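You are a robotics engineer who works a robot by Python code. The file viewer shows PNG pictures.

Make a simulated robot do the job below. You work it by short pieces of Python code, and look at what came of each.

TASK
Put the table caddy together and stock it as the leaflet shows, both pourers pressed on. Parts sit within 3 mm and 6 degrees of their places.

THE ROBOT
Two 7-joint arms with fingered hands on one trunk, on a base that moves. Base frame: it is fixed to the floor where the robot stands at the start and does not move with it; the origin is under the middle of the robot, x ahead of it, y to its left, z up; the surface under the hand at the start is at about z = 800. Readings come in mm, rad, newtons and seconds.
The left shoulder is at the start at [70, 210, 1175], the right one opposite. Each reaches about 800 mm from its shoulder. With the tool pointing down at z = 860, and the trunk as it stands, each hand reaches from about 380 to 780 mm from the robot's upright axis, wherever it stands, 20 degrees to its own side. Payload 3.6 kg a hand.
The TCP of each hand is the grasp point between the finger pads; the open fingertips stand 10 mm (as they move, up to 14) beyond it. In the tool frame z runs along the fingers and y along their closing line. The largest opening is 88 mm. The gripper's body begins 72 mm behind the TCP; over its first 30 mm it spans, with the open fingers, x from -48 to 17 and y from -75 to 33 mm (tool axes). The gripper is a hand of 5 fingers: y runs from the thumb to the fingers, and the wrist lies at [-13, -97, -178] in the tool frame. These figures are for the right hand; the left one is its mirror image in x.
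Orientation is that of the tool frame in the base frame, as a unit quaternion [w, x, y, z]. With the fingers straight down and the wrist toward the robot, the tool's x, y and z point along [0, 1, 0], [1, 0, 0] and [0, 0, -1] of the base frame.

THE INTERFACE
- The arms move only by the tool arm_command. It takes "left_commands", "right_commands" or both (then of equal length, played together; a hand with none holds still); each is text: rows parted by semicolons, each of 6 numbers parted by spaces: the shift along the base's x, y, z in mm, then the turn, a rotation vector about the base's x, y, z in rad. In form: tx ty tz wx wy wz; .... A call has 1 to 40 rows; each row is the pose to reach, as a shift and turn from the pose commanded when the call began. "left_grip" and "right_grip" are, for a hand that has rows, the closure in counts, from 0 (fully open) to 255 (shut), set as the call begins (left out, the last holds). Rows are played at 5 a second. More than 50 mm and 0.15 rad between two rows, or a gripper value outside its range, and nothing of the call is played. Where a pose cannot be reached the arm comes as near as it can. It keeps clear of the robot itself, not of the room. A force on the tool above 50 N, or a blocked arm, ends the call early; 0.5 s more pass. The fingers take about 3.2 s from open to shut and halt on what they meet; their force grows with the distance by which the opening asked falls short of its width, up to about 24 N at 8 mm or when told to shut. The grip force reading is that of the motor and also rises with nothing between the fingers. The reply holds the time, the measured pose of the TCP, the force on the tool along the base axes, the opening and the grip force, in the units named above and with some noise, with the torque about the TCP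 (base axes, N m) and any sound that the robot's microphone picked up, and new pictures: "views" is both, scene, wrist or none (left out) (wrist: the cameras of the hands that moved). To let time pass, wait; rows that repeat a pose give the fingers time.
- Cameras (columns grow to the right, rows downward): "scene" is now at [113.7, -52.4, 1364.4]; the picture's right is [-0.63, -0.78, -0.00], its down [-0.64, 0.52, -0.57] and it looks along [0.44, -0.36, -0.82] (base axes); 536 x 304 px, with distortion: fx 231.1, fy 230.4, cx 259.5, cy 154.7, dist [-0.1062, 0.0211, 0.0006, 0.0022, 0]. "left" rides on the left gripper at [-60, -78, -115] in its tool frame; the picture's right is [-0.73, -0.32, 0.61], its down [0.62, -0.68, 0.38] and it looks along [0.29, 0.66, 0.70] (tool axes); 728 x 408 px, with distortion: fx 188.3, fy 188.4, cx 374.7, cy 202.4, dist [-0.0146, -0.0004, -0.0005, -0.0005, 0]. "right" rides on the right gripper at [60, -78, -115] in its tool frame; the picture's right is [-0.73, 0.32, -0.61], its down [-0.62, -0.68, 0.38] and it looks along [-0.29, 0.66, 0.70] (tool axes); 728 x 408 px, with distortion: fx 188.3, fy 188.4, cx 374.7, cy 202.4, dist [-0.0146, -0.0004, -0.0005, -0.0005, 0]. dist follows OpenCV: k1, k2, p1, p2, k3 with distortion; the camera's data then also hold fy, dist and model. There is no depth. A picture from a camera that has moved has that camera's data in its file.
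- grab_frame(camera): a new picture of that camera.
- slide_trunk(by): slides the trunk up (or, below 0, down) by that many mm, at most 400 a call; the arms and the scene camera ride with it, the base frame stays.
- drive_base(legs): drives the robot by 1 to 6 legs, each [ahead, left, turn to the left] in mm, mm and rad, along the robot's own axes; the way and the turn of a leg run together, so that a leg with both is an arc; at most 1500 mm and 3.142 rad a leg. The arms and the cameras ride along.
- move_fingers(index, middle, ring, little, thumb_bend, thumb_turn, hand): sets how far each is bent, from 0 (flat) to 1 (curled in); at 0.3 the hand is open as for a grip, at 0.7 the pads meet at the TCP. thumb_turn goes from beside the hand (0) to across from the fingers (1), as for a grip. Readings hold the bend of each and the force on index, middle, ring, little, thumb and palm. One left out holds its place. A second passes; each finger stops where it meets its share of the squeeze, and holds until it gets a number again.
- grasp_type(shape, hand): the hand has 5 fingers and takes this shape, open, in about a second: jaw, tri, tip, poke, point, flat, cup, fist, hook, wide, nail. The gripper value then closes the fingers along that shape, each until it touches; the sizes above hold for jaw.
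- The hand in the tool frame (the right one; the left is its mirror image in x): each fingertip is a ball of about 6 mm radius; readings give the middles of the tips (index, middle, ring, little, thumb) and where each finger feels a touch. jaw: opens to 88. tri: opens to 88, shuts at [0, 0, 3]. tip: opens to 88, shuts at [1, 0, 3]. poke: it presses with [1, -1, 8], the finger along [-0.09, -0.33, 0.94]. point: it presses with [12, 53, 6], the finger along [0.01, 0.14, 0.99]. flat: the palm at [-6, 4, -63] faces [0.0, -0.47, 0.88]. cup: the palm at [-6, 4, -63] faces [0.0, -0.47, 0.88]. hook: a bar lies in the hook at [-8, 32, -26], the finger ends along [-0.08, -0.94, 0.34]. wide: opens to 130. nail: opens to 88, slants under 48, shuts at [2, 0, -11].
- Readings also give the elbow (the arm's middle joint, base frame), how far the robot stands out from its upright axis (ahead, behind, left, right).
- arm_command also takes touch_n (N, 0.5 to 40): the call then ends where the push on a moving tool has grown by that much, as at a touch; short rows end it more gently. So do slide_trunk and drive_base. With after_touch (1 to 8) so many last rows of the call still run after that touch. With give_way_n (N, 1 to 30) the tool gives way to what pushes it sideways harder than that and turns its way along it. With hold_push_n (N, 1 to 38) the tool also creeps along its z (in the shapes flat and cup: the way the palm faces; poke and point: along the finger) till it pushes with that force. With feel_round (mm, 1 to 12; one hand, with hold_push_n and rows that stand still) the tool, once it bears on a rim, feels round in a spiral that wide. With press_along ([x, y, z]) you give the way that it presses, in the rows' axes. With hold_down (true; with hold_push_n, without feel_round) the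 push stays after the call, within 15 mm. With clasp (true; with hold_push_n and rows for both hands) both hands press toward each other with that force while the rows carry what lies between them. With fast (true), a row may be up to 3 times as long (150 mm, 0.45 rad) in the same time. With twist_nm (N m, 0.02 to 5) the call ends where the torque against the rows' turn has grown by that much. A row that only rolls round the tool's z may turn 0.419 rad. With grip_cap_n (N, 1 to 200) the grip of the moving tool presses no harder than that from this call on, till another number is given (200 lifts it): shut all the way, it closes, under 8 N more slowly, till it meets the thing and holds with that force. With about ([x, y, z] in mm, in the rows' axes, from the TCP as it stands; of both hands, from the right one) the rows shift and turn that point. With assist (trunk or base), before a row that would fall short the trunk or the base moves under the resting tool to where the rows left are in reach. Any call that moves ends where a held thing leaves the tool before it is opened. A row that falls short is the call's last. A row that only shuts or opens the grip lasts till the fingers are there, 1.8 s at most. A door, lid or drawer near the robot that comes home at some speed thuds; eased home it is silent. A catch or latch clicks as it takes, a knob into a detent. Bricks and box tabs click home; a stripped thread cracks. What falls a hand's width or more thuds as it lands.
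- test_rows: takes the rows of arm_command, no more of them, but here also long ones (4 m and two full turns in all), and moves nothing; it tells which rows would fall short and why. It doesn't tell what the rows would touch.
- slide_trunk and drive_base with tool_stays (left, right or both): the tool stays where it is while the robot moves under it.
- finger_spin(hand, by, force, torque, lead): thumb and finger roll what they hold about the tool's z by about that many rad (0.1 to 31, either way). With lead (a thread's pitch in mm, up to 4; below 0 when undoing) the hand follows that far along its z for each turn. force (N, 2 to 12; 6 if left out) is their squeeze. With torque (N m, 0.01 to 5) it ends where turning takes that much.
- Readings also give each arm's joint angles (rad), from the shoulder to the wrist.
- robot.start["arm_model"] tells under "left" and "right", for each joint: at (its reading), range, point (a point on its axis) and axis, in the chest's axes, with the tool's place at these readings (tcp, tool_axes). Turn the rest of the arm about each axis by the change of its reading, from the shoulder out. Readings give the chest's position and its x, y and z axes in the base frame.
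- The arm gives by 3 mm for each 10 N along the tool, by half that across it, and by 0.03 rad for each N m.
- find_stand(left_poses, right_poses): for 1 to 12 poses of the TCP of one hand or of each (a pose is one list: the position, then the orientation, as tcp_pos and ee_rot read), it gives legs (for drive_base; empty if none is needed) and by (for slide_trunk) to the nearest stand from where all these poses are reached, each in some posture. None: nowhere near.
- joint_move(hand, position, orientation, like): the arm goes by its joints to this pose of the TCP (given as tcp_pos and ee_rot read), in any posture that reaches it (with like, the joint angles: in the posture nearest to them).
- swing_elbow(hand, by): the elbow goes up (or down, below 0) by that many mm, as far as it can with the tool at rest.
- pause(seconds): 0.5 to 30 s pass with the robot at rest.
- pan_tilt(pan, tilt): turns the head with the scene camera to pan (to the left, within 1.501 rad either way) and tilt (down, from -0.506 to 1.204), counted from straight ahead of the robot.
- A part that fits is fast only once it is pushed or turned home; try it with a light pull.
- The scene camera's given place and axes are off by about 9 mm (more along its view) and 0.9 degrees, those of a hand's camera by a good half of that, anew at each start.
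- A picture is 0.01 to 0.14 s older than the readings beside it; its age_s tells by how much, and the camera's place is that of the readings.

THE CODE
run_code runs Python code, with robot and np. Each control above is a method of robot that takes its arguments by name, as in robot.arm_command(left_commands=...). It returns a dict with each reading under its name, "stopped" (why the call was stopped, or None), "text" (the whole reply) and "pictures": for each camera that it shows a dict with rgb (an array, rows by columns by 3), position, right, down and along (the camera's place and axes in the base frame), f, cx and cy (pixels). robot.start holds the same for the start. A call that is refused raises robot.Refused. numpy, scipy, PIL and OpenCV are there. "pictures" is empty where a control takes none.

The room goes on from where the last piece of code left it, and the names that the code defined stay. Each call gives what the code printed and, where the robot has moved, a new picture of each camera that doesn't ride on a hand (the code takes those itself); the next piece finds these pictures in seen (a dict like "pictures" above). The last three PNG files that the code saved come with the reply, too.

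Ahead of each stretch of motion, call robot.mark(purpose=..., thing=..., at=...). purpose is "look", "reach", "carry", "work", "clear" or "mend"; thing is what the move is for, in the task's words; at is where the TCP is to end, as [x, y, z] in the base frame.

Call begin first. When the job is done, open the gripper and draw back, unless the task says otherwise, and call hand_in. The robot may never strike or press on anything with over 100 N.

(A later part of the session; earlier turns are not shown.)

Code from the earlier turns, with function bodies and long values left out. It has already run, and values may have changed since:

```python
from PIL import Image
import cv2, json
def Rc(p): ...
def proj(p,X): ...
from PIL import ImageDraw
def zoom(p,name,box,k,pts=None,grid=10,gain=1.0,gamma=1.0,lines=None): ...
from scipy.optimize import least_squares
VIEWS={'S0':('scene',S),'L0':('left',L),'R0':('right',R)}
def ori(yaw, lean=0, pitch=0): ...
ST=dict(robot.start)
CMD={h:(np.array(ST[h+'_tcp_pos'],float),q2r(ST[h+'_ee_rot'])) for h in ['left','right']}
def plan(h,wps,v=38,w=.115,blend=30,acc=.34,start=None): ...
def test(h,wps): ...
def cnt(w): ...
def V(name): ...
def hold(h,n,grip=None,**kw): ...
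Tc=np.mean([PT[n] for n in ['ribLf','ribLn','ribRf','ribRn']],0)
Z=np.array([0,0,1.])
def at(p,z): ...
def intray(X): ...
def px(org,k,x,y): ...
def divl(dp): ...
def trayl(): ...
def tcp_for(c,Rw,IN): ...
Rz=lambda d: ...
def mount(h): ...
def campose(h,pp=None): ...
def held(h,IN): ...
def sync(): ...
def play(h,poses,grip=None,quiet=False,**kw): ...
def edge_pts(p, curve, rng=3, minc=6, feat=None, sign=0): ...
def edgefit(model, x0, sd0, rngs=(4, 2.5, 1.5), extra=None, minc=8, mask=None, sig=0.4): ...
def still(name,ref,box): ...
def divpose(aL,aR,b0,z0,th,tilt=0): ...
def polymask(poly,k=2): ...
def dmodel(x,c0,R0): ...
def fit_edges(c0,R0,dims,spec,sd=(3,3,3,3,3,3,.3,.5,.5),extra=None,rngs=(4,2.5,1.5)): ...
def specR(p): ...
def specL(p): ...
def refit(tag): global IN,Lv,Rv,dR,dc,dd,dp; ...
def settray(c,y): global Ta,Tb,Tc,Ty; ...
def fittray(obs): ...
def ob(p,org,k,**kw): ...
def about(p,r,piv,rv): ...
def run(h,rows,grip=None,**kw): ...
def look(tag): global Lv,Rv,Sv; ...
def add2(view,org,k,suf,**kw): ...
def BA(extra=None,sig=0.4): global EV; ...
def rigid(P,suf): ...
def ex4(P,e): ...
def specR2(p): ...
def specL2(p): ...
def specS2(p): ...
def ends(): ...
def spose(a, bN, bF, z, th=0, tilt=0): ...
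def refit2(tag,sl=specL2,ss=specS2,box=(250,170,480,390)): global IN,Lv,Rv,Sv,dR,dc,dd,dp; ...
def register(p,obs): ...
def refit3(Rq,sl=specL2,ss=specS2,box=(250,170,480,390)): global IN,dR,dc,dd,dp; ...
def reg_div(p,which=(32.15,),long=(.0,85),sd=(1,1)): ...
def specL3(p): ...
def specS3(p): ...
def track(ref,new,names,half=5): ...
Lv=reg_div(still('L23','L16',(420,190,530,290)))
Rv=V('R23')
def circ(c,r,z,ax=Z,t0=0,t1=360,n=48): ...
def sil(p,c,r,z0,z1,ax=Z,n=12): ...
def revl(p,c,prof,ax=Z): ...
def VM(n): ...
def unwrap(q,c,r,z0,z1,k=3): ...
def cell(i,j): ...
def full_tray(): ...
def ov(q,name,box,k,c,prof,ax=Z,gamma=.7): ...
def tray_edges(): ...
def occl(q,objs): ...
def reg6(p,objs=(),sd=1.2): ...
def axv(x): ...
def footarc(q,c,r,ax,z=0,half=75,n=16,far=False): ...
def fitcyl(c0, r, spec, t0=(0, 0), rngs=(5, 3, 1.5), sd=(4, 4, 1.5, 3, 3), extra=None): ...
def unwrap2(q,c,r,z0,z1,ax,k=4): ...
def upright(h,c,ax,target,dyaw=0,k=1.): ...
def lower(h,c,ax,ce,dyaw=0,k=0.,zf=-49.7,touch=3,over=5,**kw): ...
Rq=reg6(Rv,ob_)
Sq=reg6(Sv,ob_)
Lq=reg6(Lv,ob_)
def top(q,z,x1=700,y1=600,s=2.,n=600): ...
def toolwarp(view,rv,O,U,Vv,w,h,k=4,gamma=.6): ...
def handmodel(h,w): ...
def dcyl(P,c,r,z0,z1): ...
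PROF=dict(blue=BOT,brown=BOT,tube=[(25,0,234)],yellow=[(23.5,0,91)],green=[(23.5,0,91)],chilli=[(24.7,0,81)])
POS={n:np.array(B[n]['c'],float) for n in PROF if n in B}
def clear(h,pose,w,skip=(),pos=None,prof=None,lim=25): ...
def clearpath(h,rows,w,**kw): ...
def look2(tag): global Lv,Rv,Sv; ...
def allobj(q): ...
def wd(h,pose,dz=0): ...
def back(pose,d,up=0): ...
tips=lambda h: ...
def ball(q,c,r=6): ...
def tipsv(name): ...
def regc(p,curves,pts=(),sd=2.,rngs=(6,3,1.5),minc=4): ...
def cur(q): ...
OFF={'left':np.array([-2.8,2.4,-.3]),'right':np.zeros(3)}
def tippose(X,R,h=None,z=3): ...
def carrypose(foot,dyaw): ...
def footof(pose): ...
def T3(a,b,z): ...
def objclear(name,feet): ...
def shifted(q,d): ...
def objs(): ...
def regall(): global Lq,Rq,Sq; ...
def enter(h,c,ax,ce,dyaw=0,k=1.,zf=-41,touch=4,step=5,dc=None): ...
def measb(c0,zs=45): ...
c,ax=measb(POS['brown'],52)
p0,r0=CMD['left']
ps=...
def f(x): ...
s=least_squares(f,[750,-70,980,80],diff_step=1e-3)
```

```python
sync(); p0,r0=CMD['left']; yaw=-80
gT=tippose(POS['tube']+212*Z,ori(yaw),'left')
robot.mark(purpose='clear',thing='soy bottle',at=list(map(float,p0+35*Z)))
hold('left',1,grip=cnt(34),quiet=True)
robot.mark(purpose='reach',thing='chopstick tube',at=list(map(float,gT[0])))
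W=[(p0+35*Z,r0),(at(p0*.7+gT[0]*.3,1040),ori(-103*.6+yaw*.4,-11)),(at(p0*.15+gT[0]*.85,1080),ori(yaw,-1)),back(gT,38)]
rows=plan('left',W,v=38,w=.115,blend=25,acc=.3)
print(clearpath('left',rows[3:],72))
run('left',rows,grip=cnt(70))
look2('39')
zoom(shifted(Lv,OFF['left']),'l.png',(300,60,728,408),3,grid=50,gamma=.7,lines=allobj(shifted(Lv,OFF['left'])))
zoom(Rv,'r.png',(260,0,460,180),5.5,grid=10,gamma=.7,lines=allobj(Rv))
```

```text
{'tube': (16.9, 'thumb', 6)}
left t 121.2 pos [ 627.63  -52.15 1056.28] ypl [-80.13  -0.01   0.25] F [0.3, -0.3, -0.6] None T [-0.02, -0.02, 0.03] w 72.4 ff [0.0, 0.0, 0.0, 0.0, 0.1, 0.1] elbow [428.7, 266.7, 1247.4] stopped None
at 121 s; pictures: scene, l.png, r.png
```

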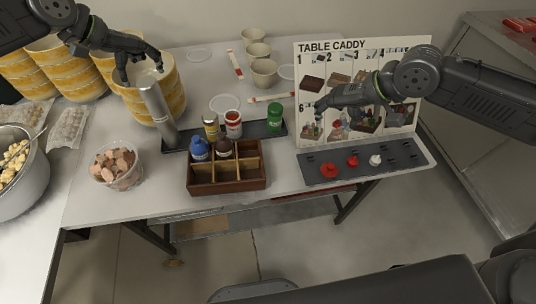

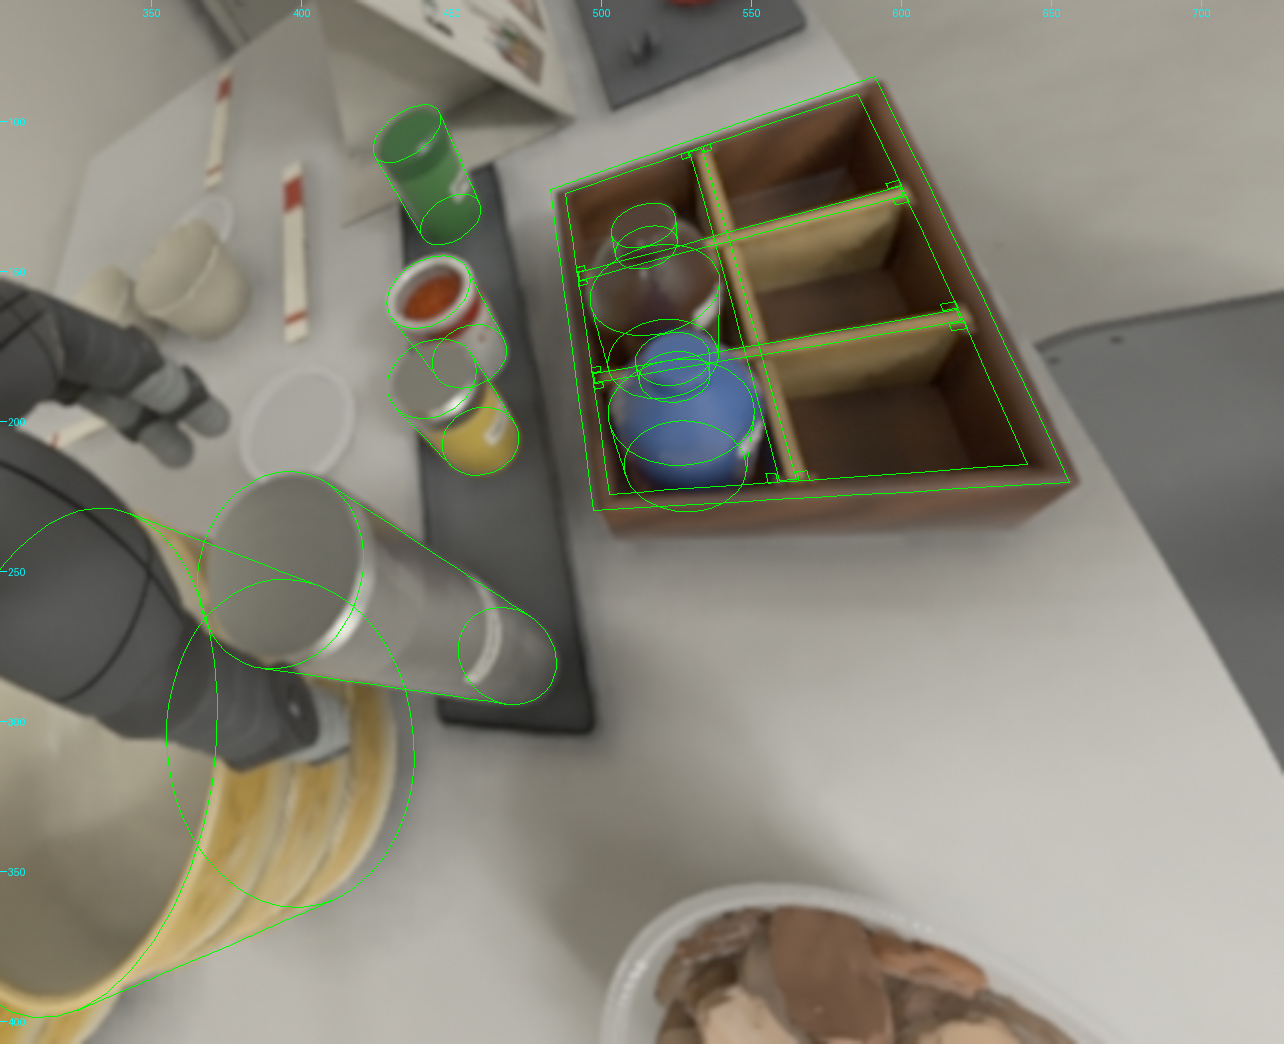

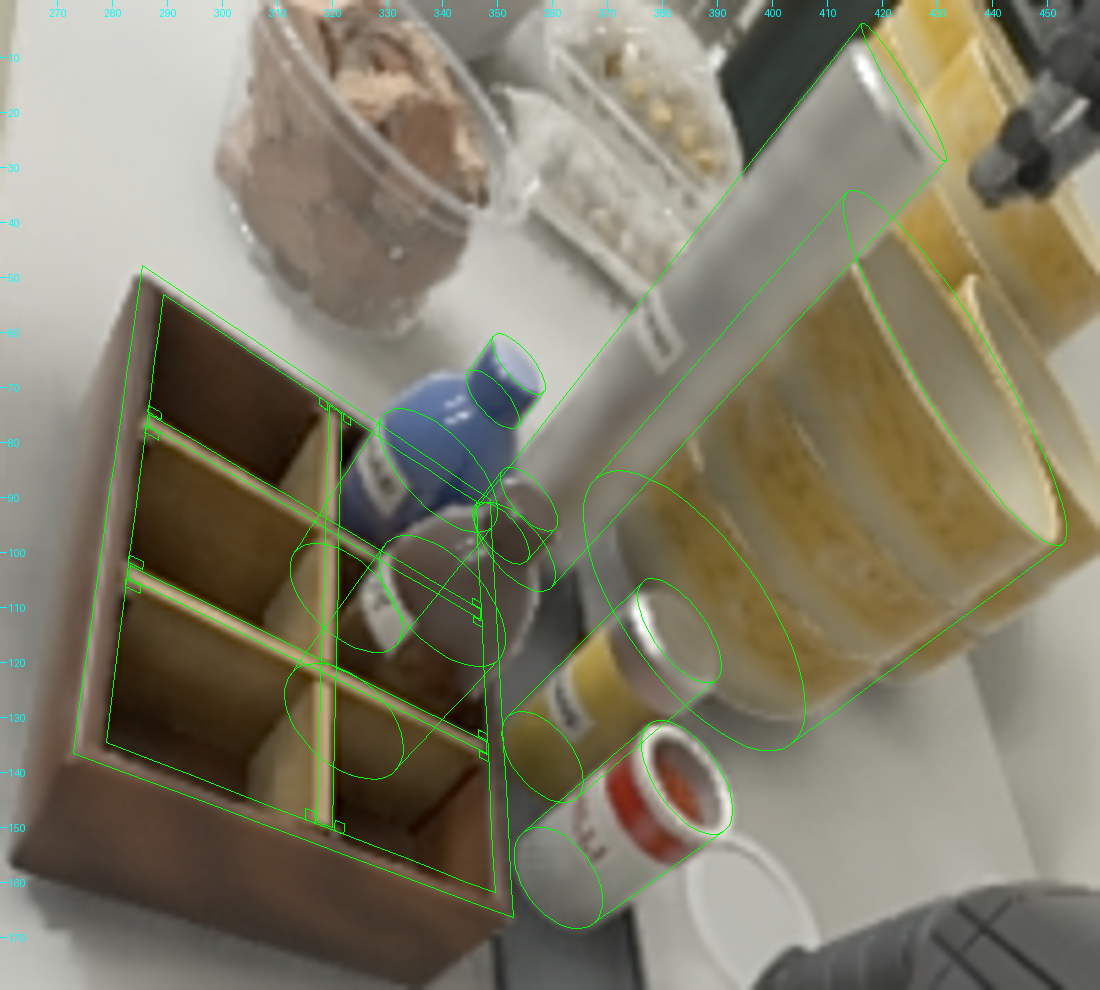

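```python
regall()
c,ax=fitcyl(POS['tube'],25,[(Lq,'sil',20,225),(Rq,'sil',70,225),(Sq,'sil',20,225),(Lq,'near',.5,24.8,60)],rngs=(3,2,1.5),sd=(3,3,.3,.05,.05))
print(c-POS['tube'])
POS['tube']=at(c,804); PROF['tube']=[(25,0,231.5)]
d=Lq['position']-Lv['position']
print('axis in tool',CMD['left'][1].inv().apply(POS['tube']+212*Z-CMD['left'][0]-d))
zoom(Lq,'l.png',(330,150,530,330),5,gamma=.7,lines=allobj(Lq))
Image.fromarray(np.vstack([unwrap2(q,c,25,105,145,ax) for q in (Lq,Rq,Sq)])).save('u.png')
for n in ('brown','blue'):
    cc,aa=fitcyl(POS[n],25,[(Lq,'sil',60,78),(Rq,'sil',60,78),(Sq,'sil',55,78),(Rq,'sil',105,116,10.7),(Sq,'sil',105,116,10.7)],rngs=(2,1.5),sd=(3,3,.2,.05,.05))
```

```text
reg [ 1.12 -0.89  0.16] px [1.6  0.01] n 55
reg [ 0.4  -0.21 -0.02] px [ 0.76 -0.13] n 52
reg [ 0.75 -0.11  0.66] px [-0.69  0.16] n 46
reg [ 0.27 -0.32  0.23] px [-0.08  0.27] n 60
left off [-0.87  0.99 -1.17] right off [ 0.75 -0.11  0.66]
foot [124.78 163.99 -51.92] tilt [-0.   -0.01] sd [0.28 0.22 0.3  0.05 0.05] [(11, 0.03), (12, -0.03), (12, -0.12), (12, -0.24), (12, 0.26), (12, 0.01), (16, -0.02)]
[ 0.82 -0.72 -0.  ]
axis in tool [-0.51 -0.62 39.11]
foot [ 33.47   0.02 -49.7 ] tilt [ 0. -0.] sd [0.3  0.31 0.2  0.05 0.05] [(12, 0.31), (12, -0.3), (12, -0.16), (12, 0.69), (12, 0.33), (12, -0.15), (12, -0.04), (12, -0.02), (12, -0.32), (12, -0.14)]
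foot [ 32.02  65.21 -49.7 ] tilt [ 0.01 -0.  ] sd [0.28 0.33 0.2  0.05 0.05] [(12, 0.02), (12, -0.48), (12, -0.48), (11, 0.58), (12, 0.14), (12, -0.3), (12, -0.42), (12, -0.17), (12, 0.45), (12, -0.11)]
at 121 s; pictures: l.png, u.png
```

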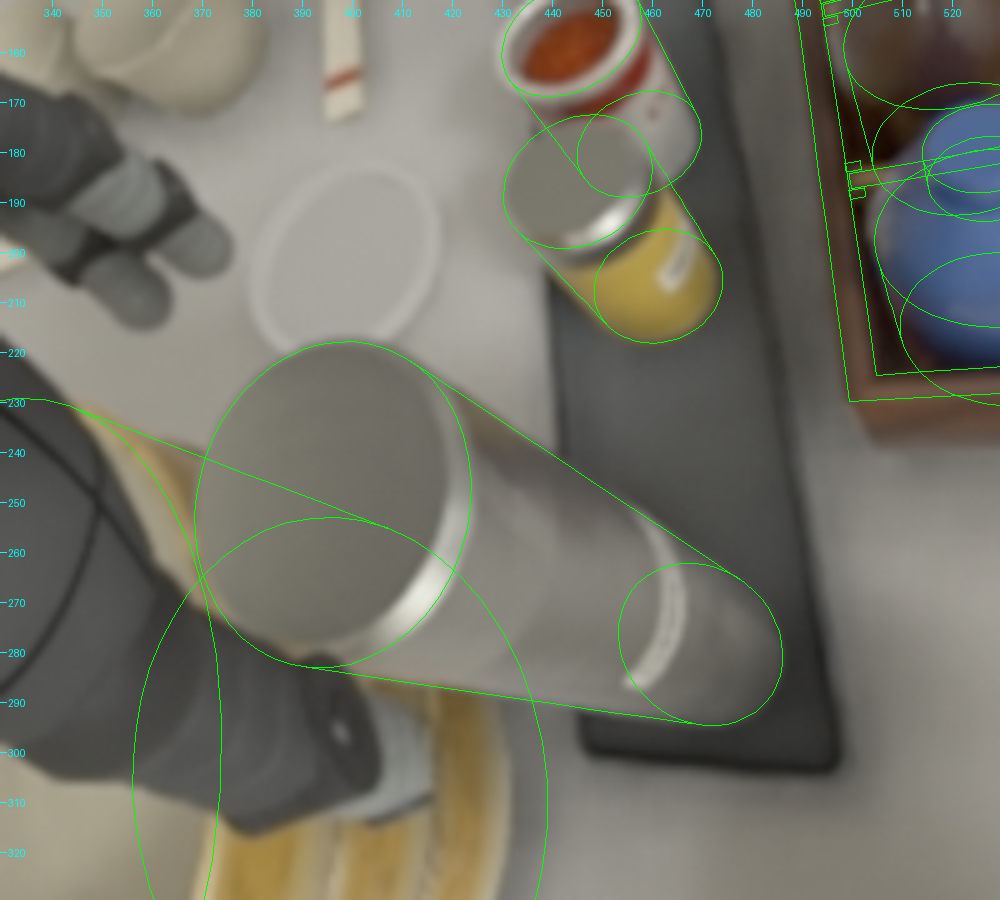

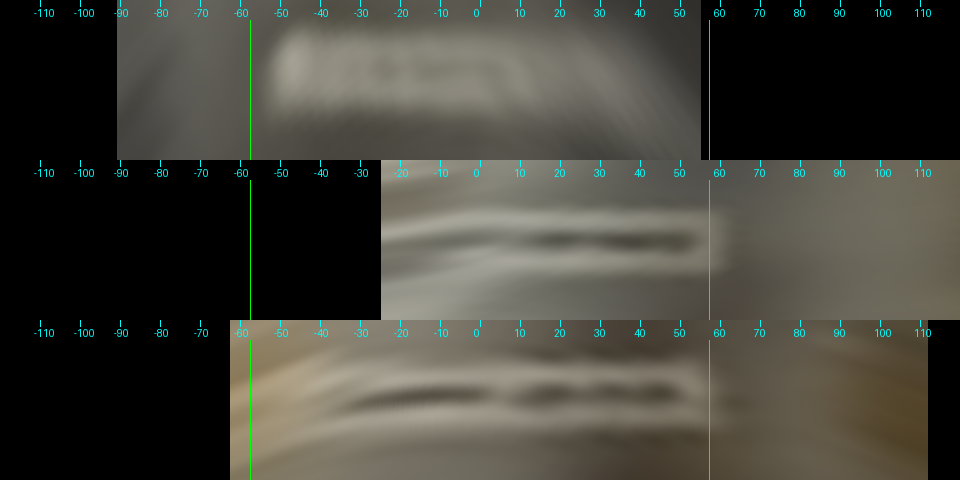

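```python
POS['brown']=T3(33.2,.2,Tc[2]-49.7); POS['blue']=T3(31.9,65.2,Tc[2]-49.7)
OFF['left']=d.copy()
g=tippose(POS['tube']+210*Z,ori(-80),'left',z=2)
run('left',plan('left',[g],v=18,acc=.5),grip=cnt(64))
r=hold('left',1,grip=255,grip_cap_n=14)
look2('40'); regall()
print(ST['left_fingertips'],ST['left_finger forces'],ST['left_grip_width'],ST['left_finger_force'])
c,ax=fitcyl(POS['tube'],25,[(Lq,'sil',20,190),(Rq,'sil',70,200),(Sq,'sil',20,200),(Lq,'near',.5,24.8,60),(Lq,'near',229,25,50)],rngs=(3,2,1.5),sd=(3,3,.3,1,1))
zoom(Lq,'l.png',(310,150,530,330),5,gamma=.7,lines=allobj(Lq))
```

```text
left t 122.5 pos [ 628.02  -51.41 1018.56] ypl [-80.1   -0.24   0.28] F [0.6, 0.1, 0.4] None T [0.01, 0.0, 0.0] w 62.8 ff [0.0, 0.1, 0.1, 0.0, 0.0, 0.1] elbow [428.5, 268.8, 1234.6] stopped None
left t 124.6 pos [ 628.13  -51.54 1018.39] ypl [-80.1   -0.25   0.3 ] F [-0.7, -0.2, -0.6] [-0.25, 0.12, 0.14] T [0.0, 0.0, 0.01] w 42.3 ff [6.4, 6.6, 0.1, 0.1, 13.3, 0.0] elbow [428.5, 268.8, 1234.6] stopped None
reg [-0.13  0.14  0.1 ] px [-0.23  0.07] n 44
reg [-0.    0.02  0.02] px [-0.02  0.01] n 44
reg [ 0.72 -0.08  0.63] px [-0.65  0.16] n 46
reg [ 0.21 -0.33  0.18] px [-0.11  0.23] n 64
left off [-1.    1.15 -1.05] right off [ 0.72 -0.08  0.63]
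[[-6.1, 27.4, 3.6], [8.4, 26.5, 2.7], [21.1, -6.0, -51.3], [30.4, -6.4, -56.7], [-0.2, -29.1, 1.9]] [6.4, 6.6, 0.1, 0.1, 13.3, 0.0] 42.3 13.3
foot [125.39 164.52 -51.8 ] tilt [ 0.2  -0.35] sd [0.33 0.29 0.28 0.1  0.12] [(11, -0.01), (12, -0.06), (12, 0.24), (12, 0.24), (12, 0.24), (12, 0.12), (16, 0.02), (13, 0.11)]
at 125 s; pictures: scene, l.png
```

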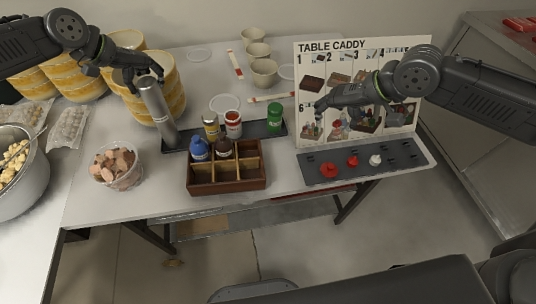

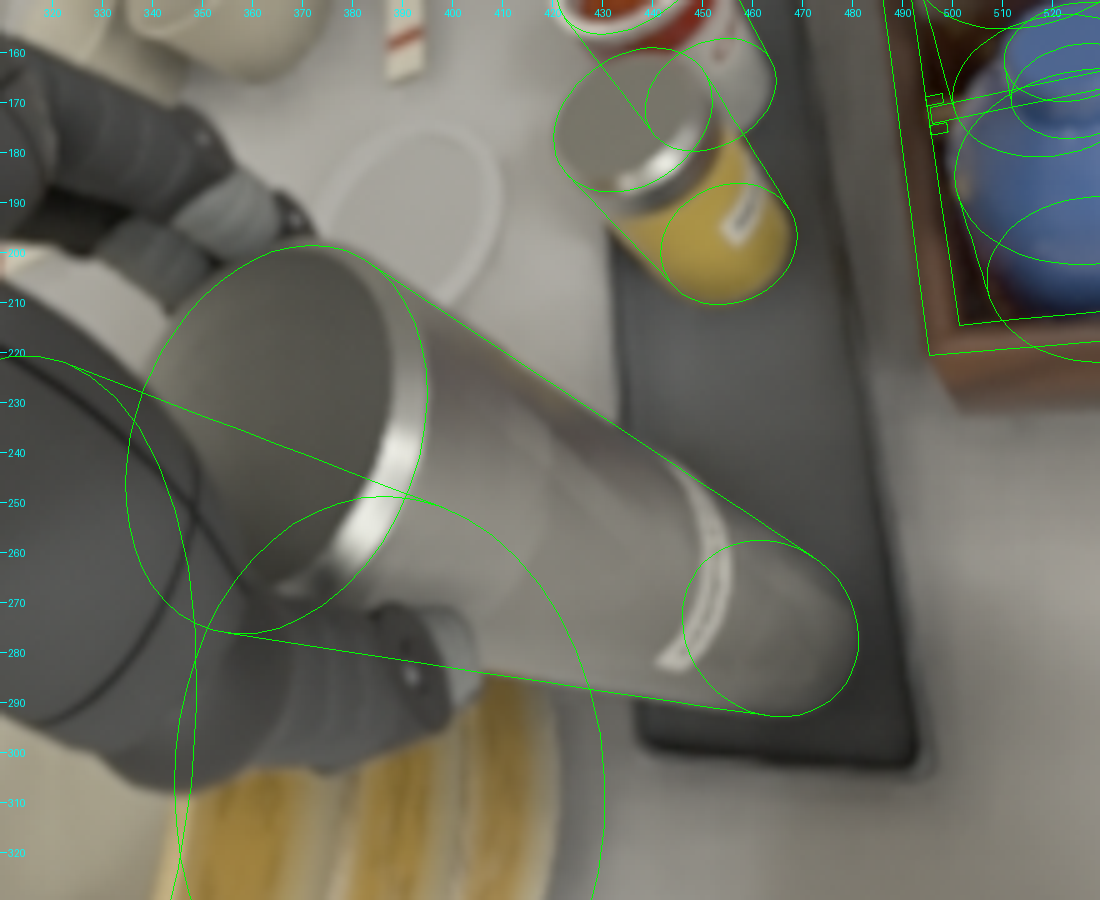

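```python
sync(); p0,r0=CMD['left']; c0=POS['tube'].copy(); d=Lq['position']-Lv['position']; ptrue=p0+d
W=[carrypose(T3(124,163,850),0),carrypose(T3(117,125,925),-.5),carrypose(T3(98,10,932),-2),carrypose(T3(48,-66,925),-3),carrypose(T3(32.2,-65.5,895),-3.5),carrypose(T3(32.2,-64.3,868),-3.5)]
rows=plan('left',W,v=32,w=.11,blend=28,acc=.2)
print(len(rows),clearpath('left',[(p+d,r) for p,r in rows],44,skip=['tube']),objclear('tube',[footof(p) for p in rows]))
oc=objclear('tube',[footof(p) for p in rows]); assert min(v[0] for v in oc.values())>12
robot.mark(purpose='carry',thing='chopstick tube',at=list(map(float,carrypose(T3(32.2,-64.3,806.2),-3.5)[0])))
run('left',rows)
look2('41'); POS['tube']=footof(CMD['left']); regall()
c,ax=fitcyl(POS['tube'],25,[(Lq,'sil',10,190),(Rq,'sil',10,190),(Sq,'sil',10,190),(Lq,'near',.5,24.8,60),(Rq,'near',.5,24.8,60),(Sq,'near',.5,24.8,60),(Lq,'near',229,25,50)],rngs=(4,3,2,1.5),sd=(5,5,1.5,2,2))
ov(Lq,'l.png',(330,170,560,360),5,c,PROF['tube'],ax)
ov(Rq,'r.png',(290,0,450,170),6,c,PROF['tube'],ax)
Image.fromarray(np.vstack([unwrap2(q,c,25,105,145,ax) for q in (Lq,Rq,Sq)])).save('u.png')
```

```text
17 {} {'brown': (14.5, 16)}
left t 128.5 pos [ 452.37 -223.9  1082.33] ypl [-83.15  -0.2   -0.38] F [-0.5, -0.6, -3.0] None T [-0.01, 0.0, -0.01] w 42.0 ff [6.5, 7.0, 0.0, 0.0, 13.5, 0.1] elbow [411.6, 158.5, 1326.5] stopped None
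reg [-1.06 -0.2  -0.3 ] px [-0.85  0.52] n 72
reg [-0.05 -0.   -0.02] px [-0.06  0.03] n 75
reg [ 0.38 -0.72 -0.11] px [-0.38 -0.5 ] n 42
reg [ 0.25 -0.38  0.22] px [-0.12  0.27] n 56
left off [-1.98  0.79 -1.49] right off [ 0.38 -0.72 -0.11]
foot [ 30.89 -62.62  10.67] tilt [ 0.39 -0.98] sd [0.28 0.26 0.44 0.09 0.12] [(11, 0.25), (11, -0.12), (12, -0.0), (12, -0.13), (11, 0.38), (12, 0.13), (16, 0.0), (16, -0.12), (16, -0.25), (13, 0.01)]
at 128 s; pictures: scene, l.png, r.png, u.png
```

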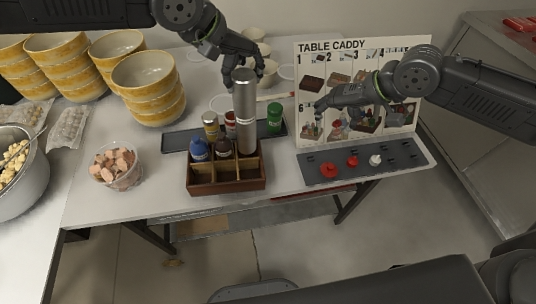

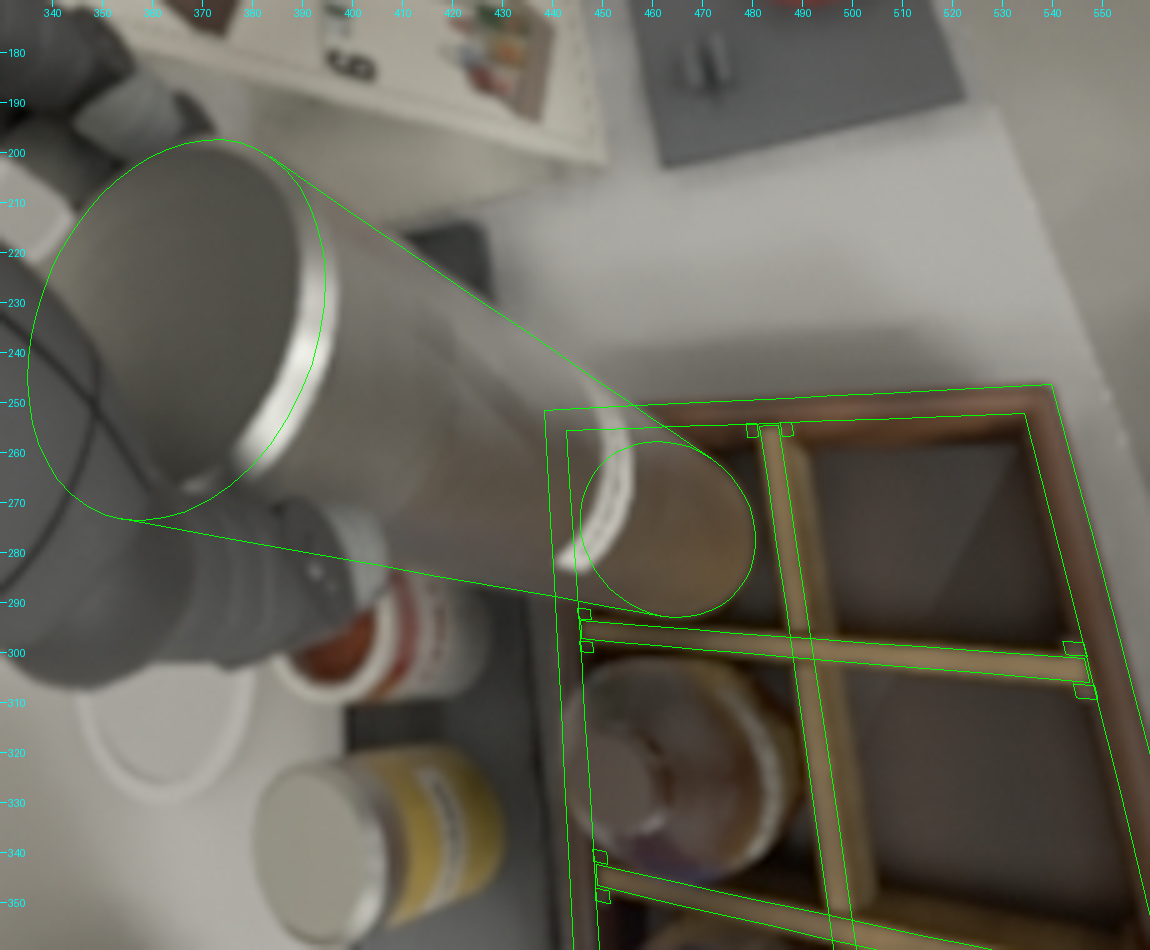

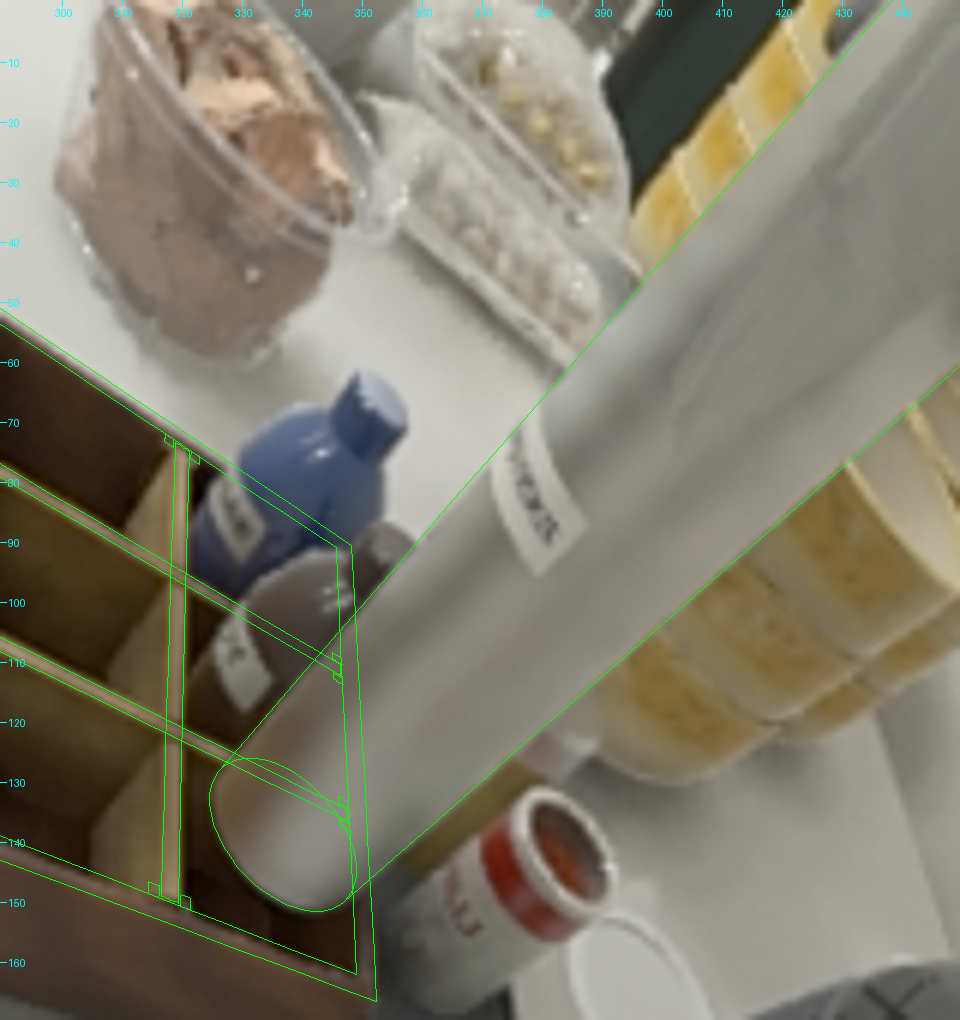

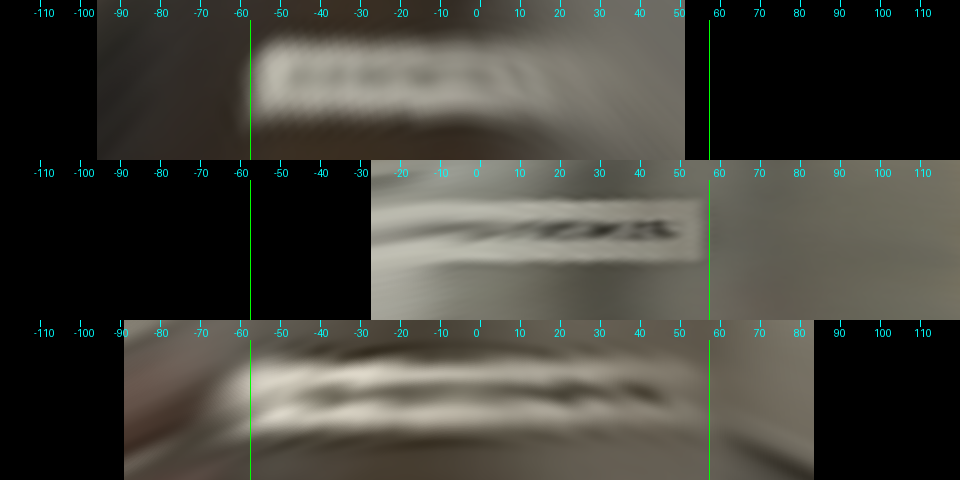

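```python
POS['tube']=enter('left',c,ax,cell(1,-1),0,1.)
look2('42'); regall()
def meast(c0): return fitcyl(c0,25,[(Lq,'sil',60,190),(Rq,'sil',70,220),(Sq,'sil',50,190),(Lq,'near',229,25,50)],rngs=(3,2,1.5),sd=(3,3,.5,1,1))
c,ax=meast(POS['tube']); print(intray(c+50*ax))
ov(Lq,'l.png',(330,170,560,360),5,c,PROF['tube'],ax)
ov(Rq,'r.png',(290,10,450,180),6,c,PROF['tube'],ax)
```

```text
left t 131.4 pos [ 452.19 -222.19 1031.72] ypl [-83.16  -0.25   0.68] F [0.0, -0.5, -3.0] None T [-0.02, 0.01, -0.03] w 42.0 ff [6.5, 7.1, 0.0, 0.1, 13.6, 0.0] elbow [416.9, 152.1, 1313.6] stopped None
went [ -0.18   1.71 -50.61] of [  0.67   1.89 -51.65]
reg [-0.15 -0.4  -0.72] px [-0.04  0.58] n 68
reg [ 0.02 -0.01 -0.16] px [0.   0.03] n 69
reg [ 0.31 -0.7  -0.12] px [-0.33 -0.48] n 37
reg [ 0.13 -0.29  0.12] px [-0.12  0.17] n 42
left off [-1.    0.58 -2.05] right off [ 0.31 -0.7  -0.12]
foot [ 31.21 -64.54 -40.72] tilt [0.39 0.02] sd [0.59 0.52 0.44 0.2  0.16] [(11, 0.14), (12, -0.21), (12, -0.05), (10, -0.05), (12, -0.12), (12, 0.24), (14, 0.07)]
[ 31.55 -64.52   9.28]
at 131 s; pictures: scene, l.png, r.png
```

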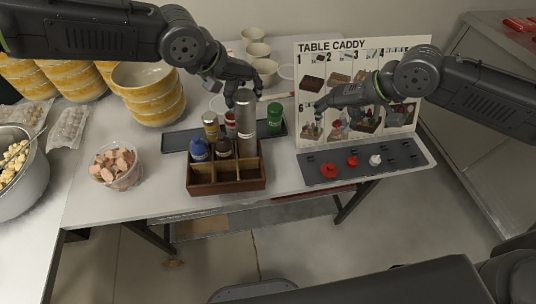

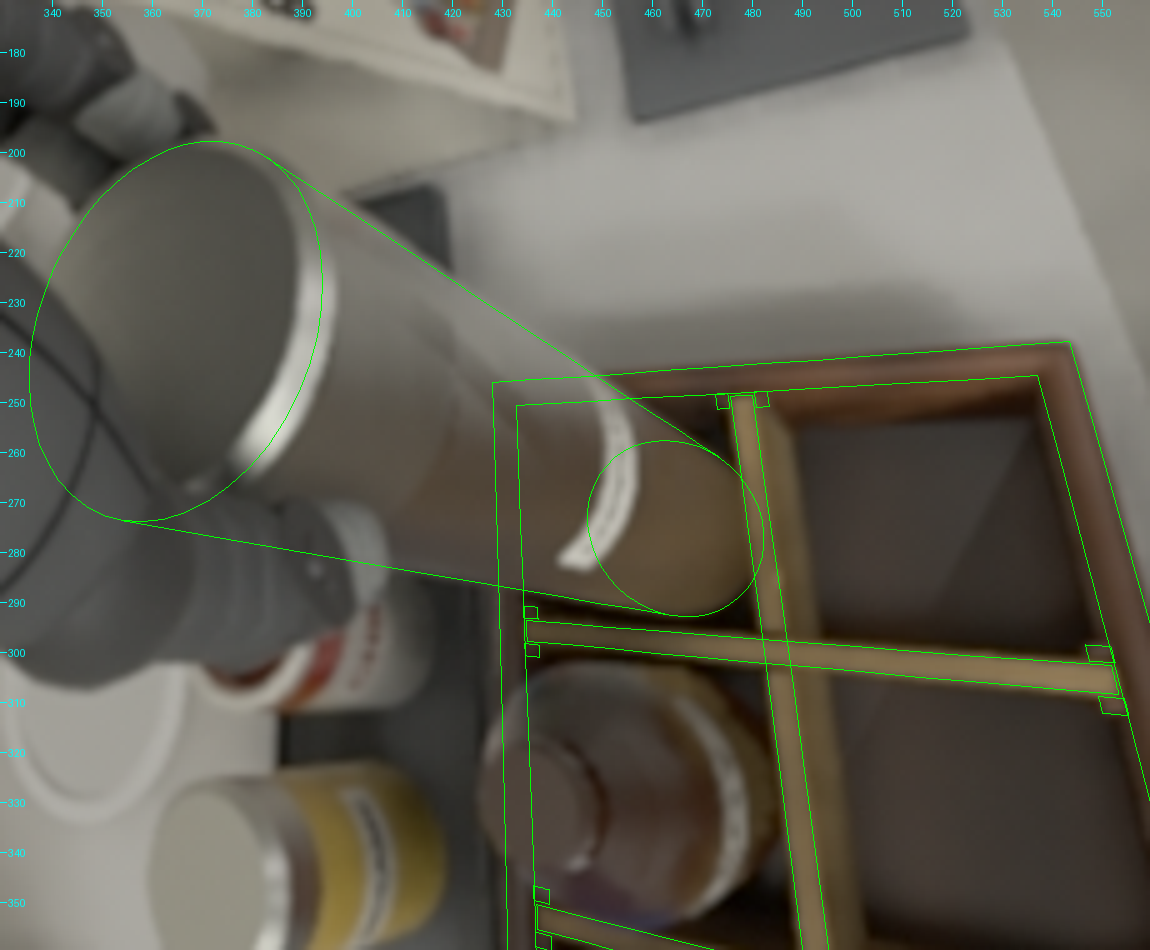

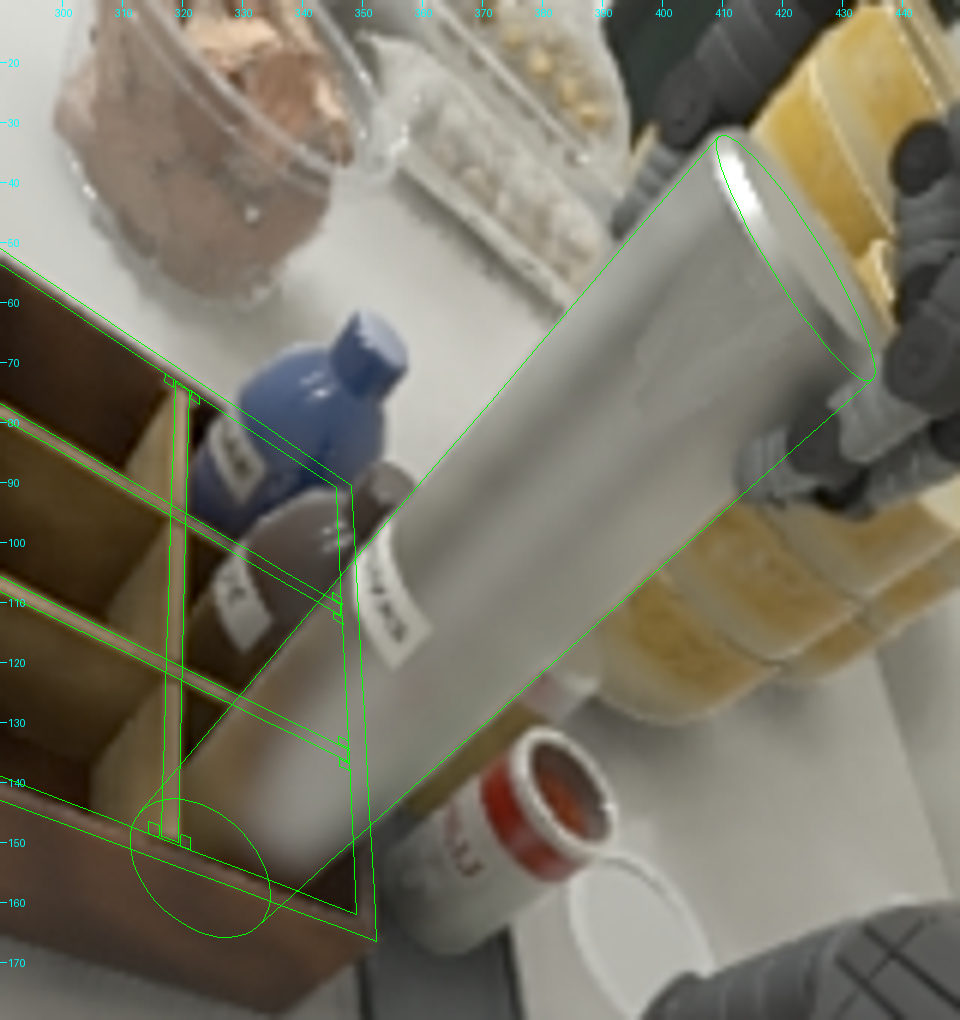

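```python
lower('left',c,ax,cell(1,-1),k=.7,touch=3,over=4)
POS['tube']=cell(1,-1)-49.7*Z
look2('43'); regall(); c,ax=meast(POS['tube']); print(intray(c+50*ax),ST['left_wrist_force'])
PR=np.array([282.9,-473.8,804.5]); PW=np.array([251.8,-538.4,804.5]); PL=np.array([299.2,-399.3,804.5])
ims=[]
for n in VIEWS:
    q=V(n); uv=proj(q,PR+20*Z); dd=np.linalg.norm(q['position']-PR)
    if 20<uv[0]<708 and 20<uv[1]<388 and n[0]!='S' and dd<420: print(n,uv.round(),round(dd),round(np.degrees(np.arcsin((q['position'][2]-PR[2])/dd))),end='; ')
```

```text
left t 133.1 pos [ 451.97 -223.27 1022.59] ypl [-83.14  -0.17   0.72] F [-0.3, 0.5, -2.1] None T [0.0, -0.01, 0.0] w 42.1 ff [6.4, 7.4, 0.1, 0.1, 13.5, 0.0] elbow [420.3, 148.4, 1312.5] stopped stopped in row 6 (left hand): the force on the tool changed by as much as was asked; the commanded pose now lies on the row's line, as far along as the tool got
   >> stopped in row 6 (left hand): the force on the tool changed by as much as was asked; the commanded pose now lies on the row's line, as far along as the tool got
went [-0.22 -1.08 -9.12] of -8.983874678462215
reg [ 0.06  0.6  -0.19] px [-0.34 -0.72] n 62
reg [ 0.02  0.04 -0.05] px [-0.02 -0.07] n 65
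reg [ 0.32 -0.66 -0.13] px [-0.32 -0.47] n 37
reg [ 0.1  -0.29  0.11] px [-0.12  0.15] n 42
left off [-0.79  1.64 -1.4 ] right off [ 0.32 -0.66 -0.13]
foot [ 31.04 -64.32 -49.42] tilt [ 0.48 -0.04] sd [0.61 0.53 0.44 0.2  0.17] [(12, 0.17), (12, -0.24), (12, -0.01), (11, -0.01), (12, -0.18), (12, 0.01), (14, 0.06)]
[ 31.45 -64.36   0.58] [-0.3, 0.5, -2.1]
R1 [311. 306.] 345 71; R2 [363. 305.] 231 59; R3 [389. 307.] 195 53; R10 [501. 378.] 419 28; R11 [536. 387.] 402 28; R13 [446. 345.] 330 41; R14 [106. 127.] 187 55; R15 [148. 158.] 177 61; R20 [221. 111.] 197 48; R32 [286. 345.] 314 68; R33 [286. 345.] 314 68; R34 [285. 345.] 314 68; R35 [286. 345.] 314 68; R36 [285. 345.] 313 68; R37 [285. 345.] 314 68; R38 [285. 345.] 314 68; R39 [286. 344.] 314 68; R40 [286. 344.] 314 69; R41 [285. 346.] 313 69; R42 [285. 346.] 313 69; R43 [285. 346.] 313 69;
at 133 s; pictures: scene
```

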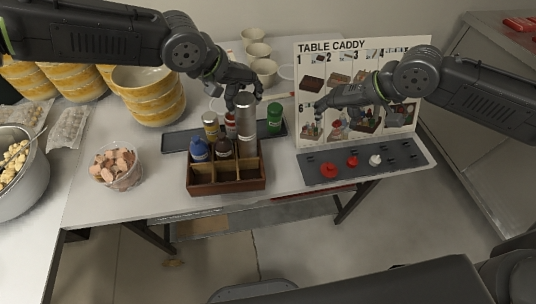

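```python
def face(q,X,half=35,k=6,up=Z,lines=None,gamma=.75):
    v=X-q['position']; v/=np.linalg.norm(v); a=np.cross(v,up); a/=np.linalg.norm(a); b=np.cross(a,v)
    t=np.arange(-half,half,1/k); G=X+t[None,:,None]*a-t[:,None,None]*b
    uv=proj(q,G).astype(np.float32); im=cv2.remap(np.asarray(q['rgb'],np.float32),uv[...,0],uv[...,1],cv2.INTER_CUBIC)
    im=Image.fromarray((255*np.clip(im/255,0,1)**gamma).astype(np.uint8)); dr=ImageDraw.Draw(im); D_=np.linalg.norm(X-q['position'])
    for l in lines or []:
        w=np.array(l)-q['position']; w=w/(w@v)[:,None]*D_; dr.line([((x+half)*k,(half-y)*k) for x,y in zip(w@a,w@b)],fill=(0,255,0))
    return np.array(im)
names=['R2','R3','R13','R14','R15','R20','R32','L36','L38','R10']
for X,f in ((PR,'a.png'),(PW,'b.png'),(PL,'c.png')):
    ims=[face(V(n),X+18*Z,35,4.5) for n in names]
    Image.fromarray(np.vstack([np.hstack(ims[:5]),np.hstack(ims[5:])])).save(f)
```

```text
at 133 s; pictures: a.png, b.png, c.png
```

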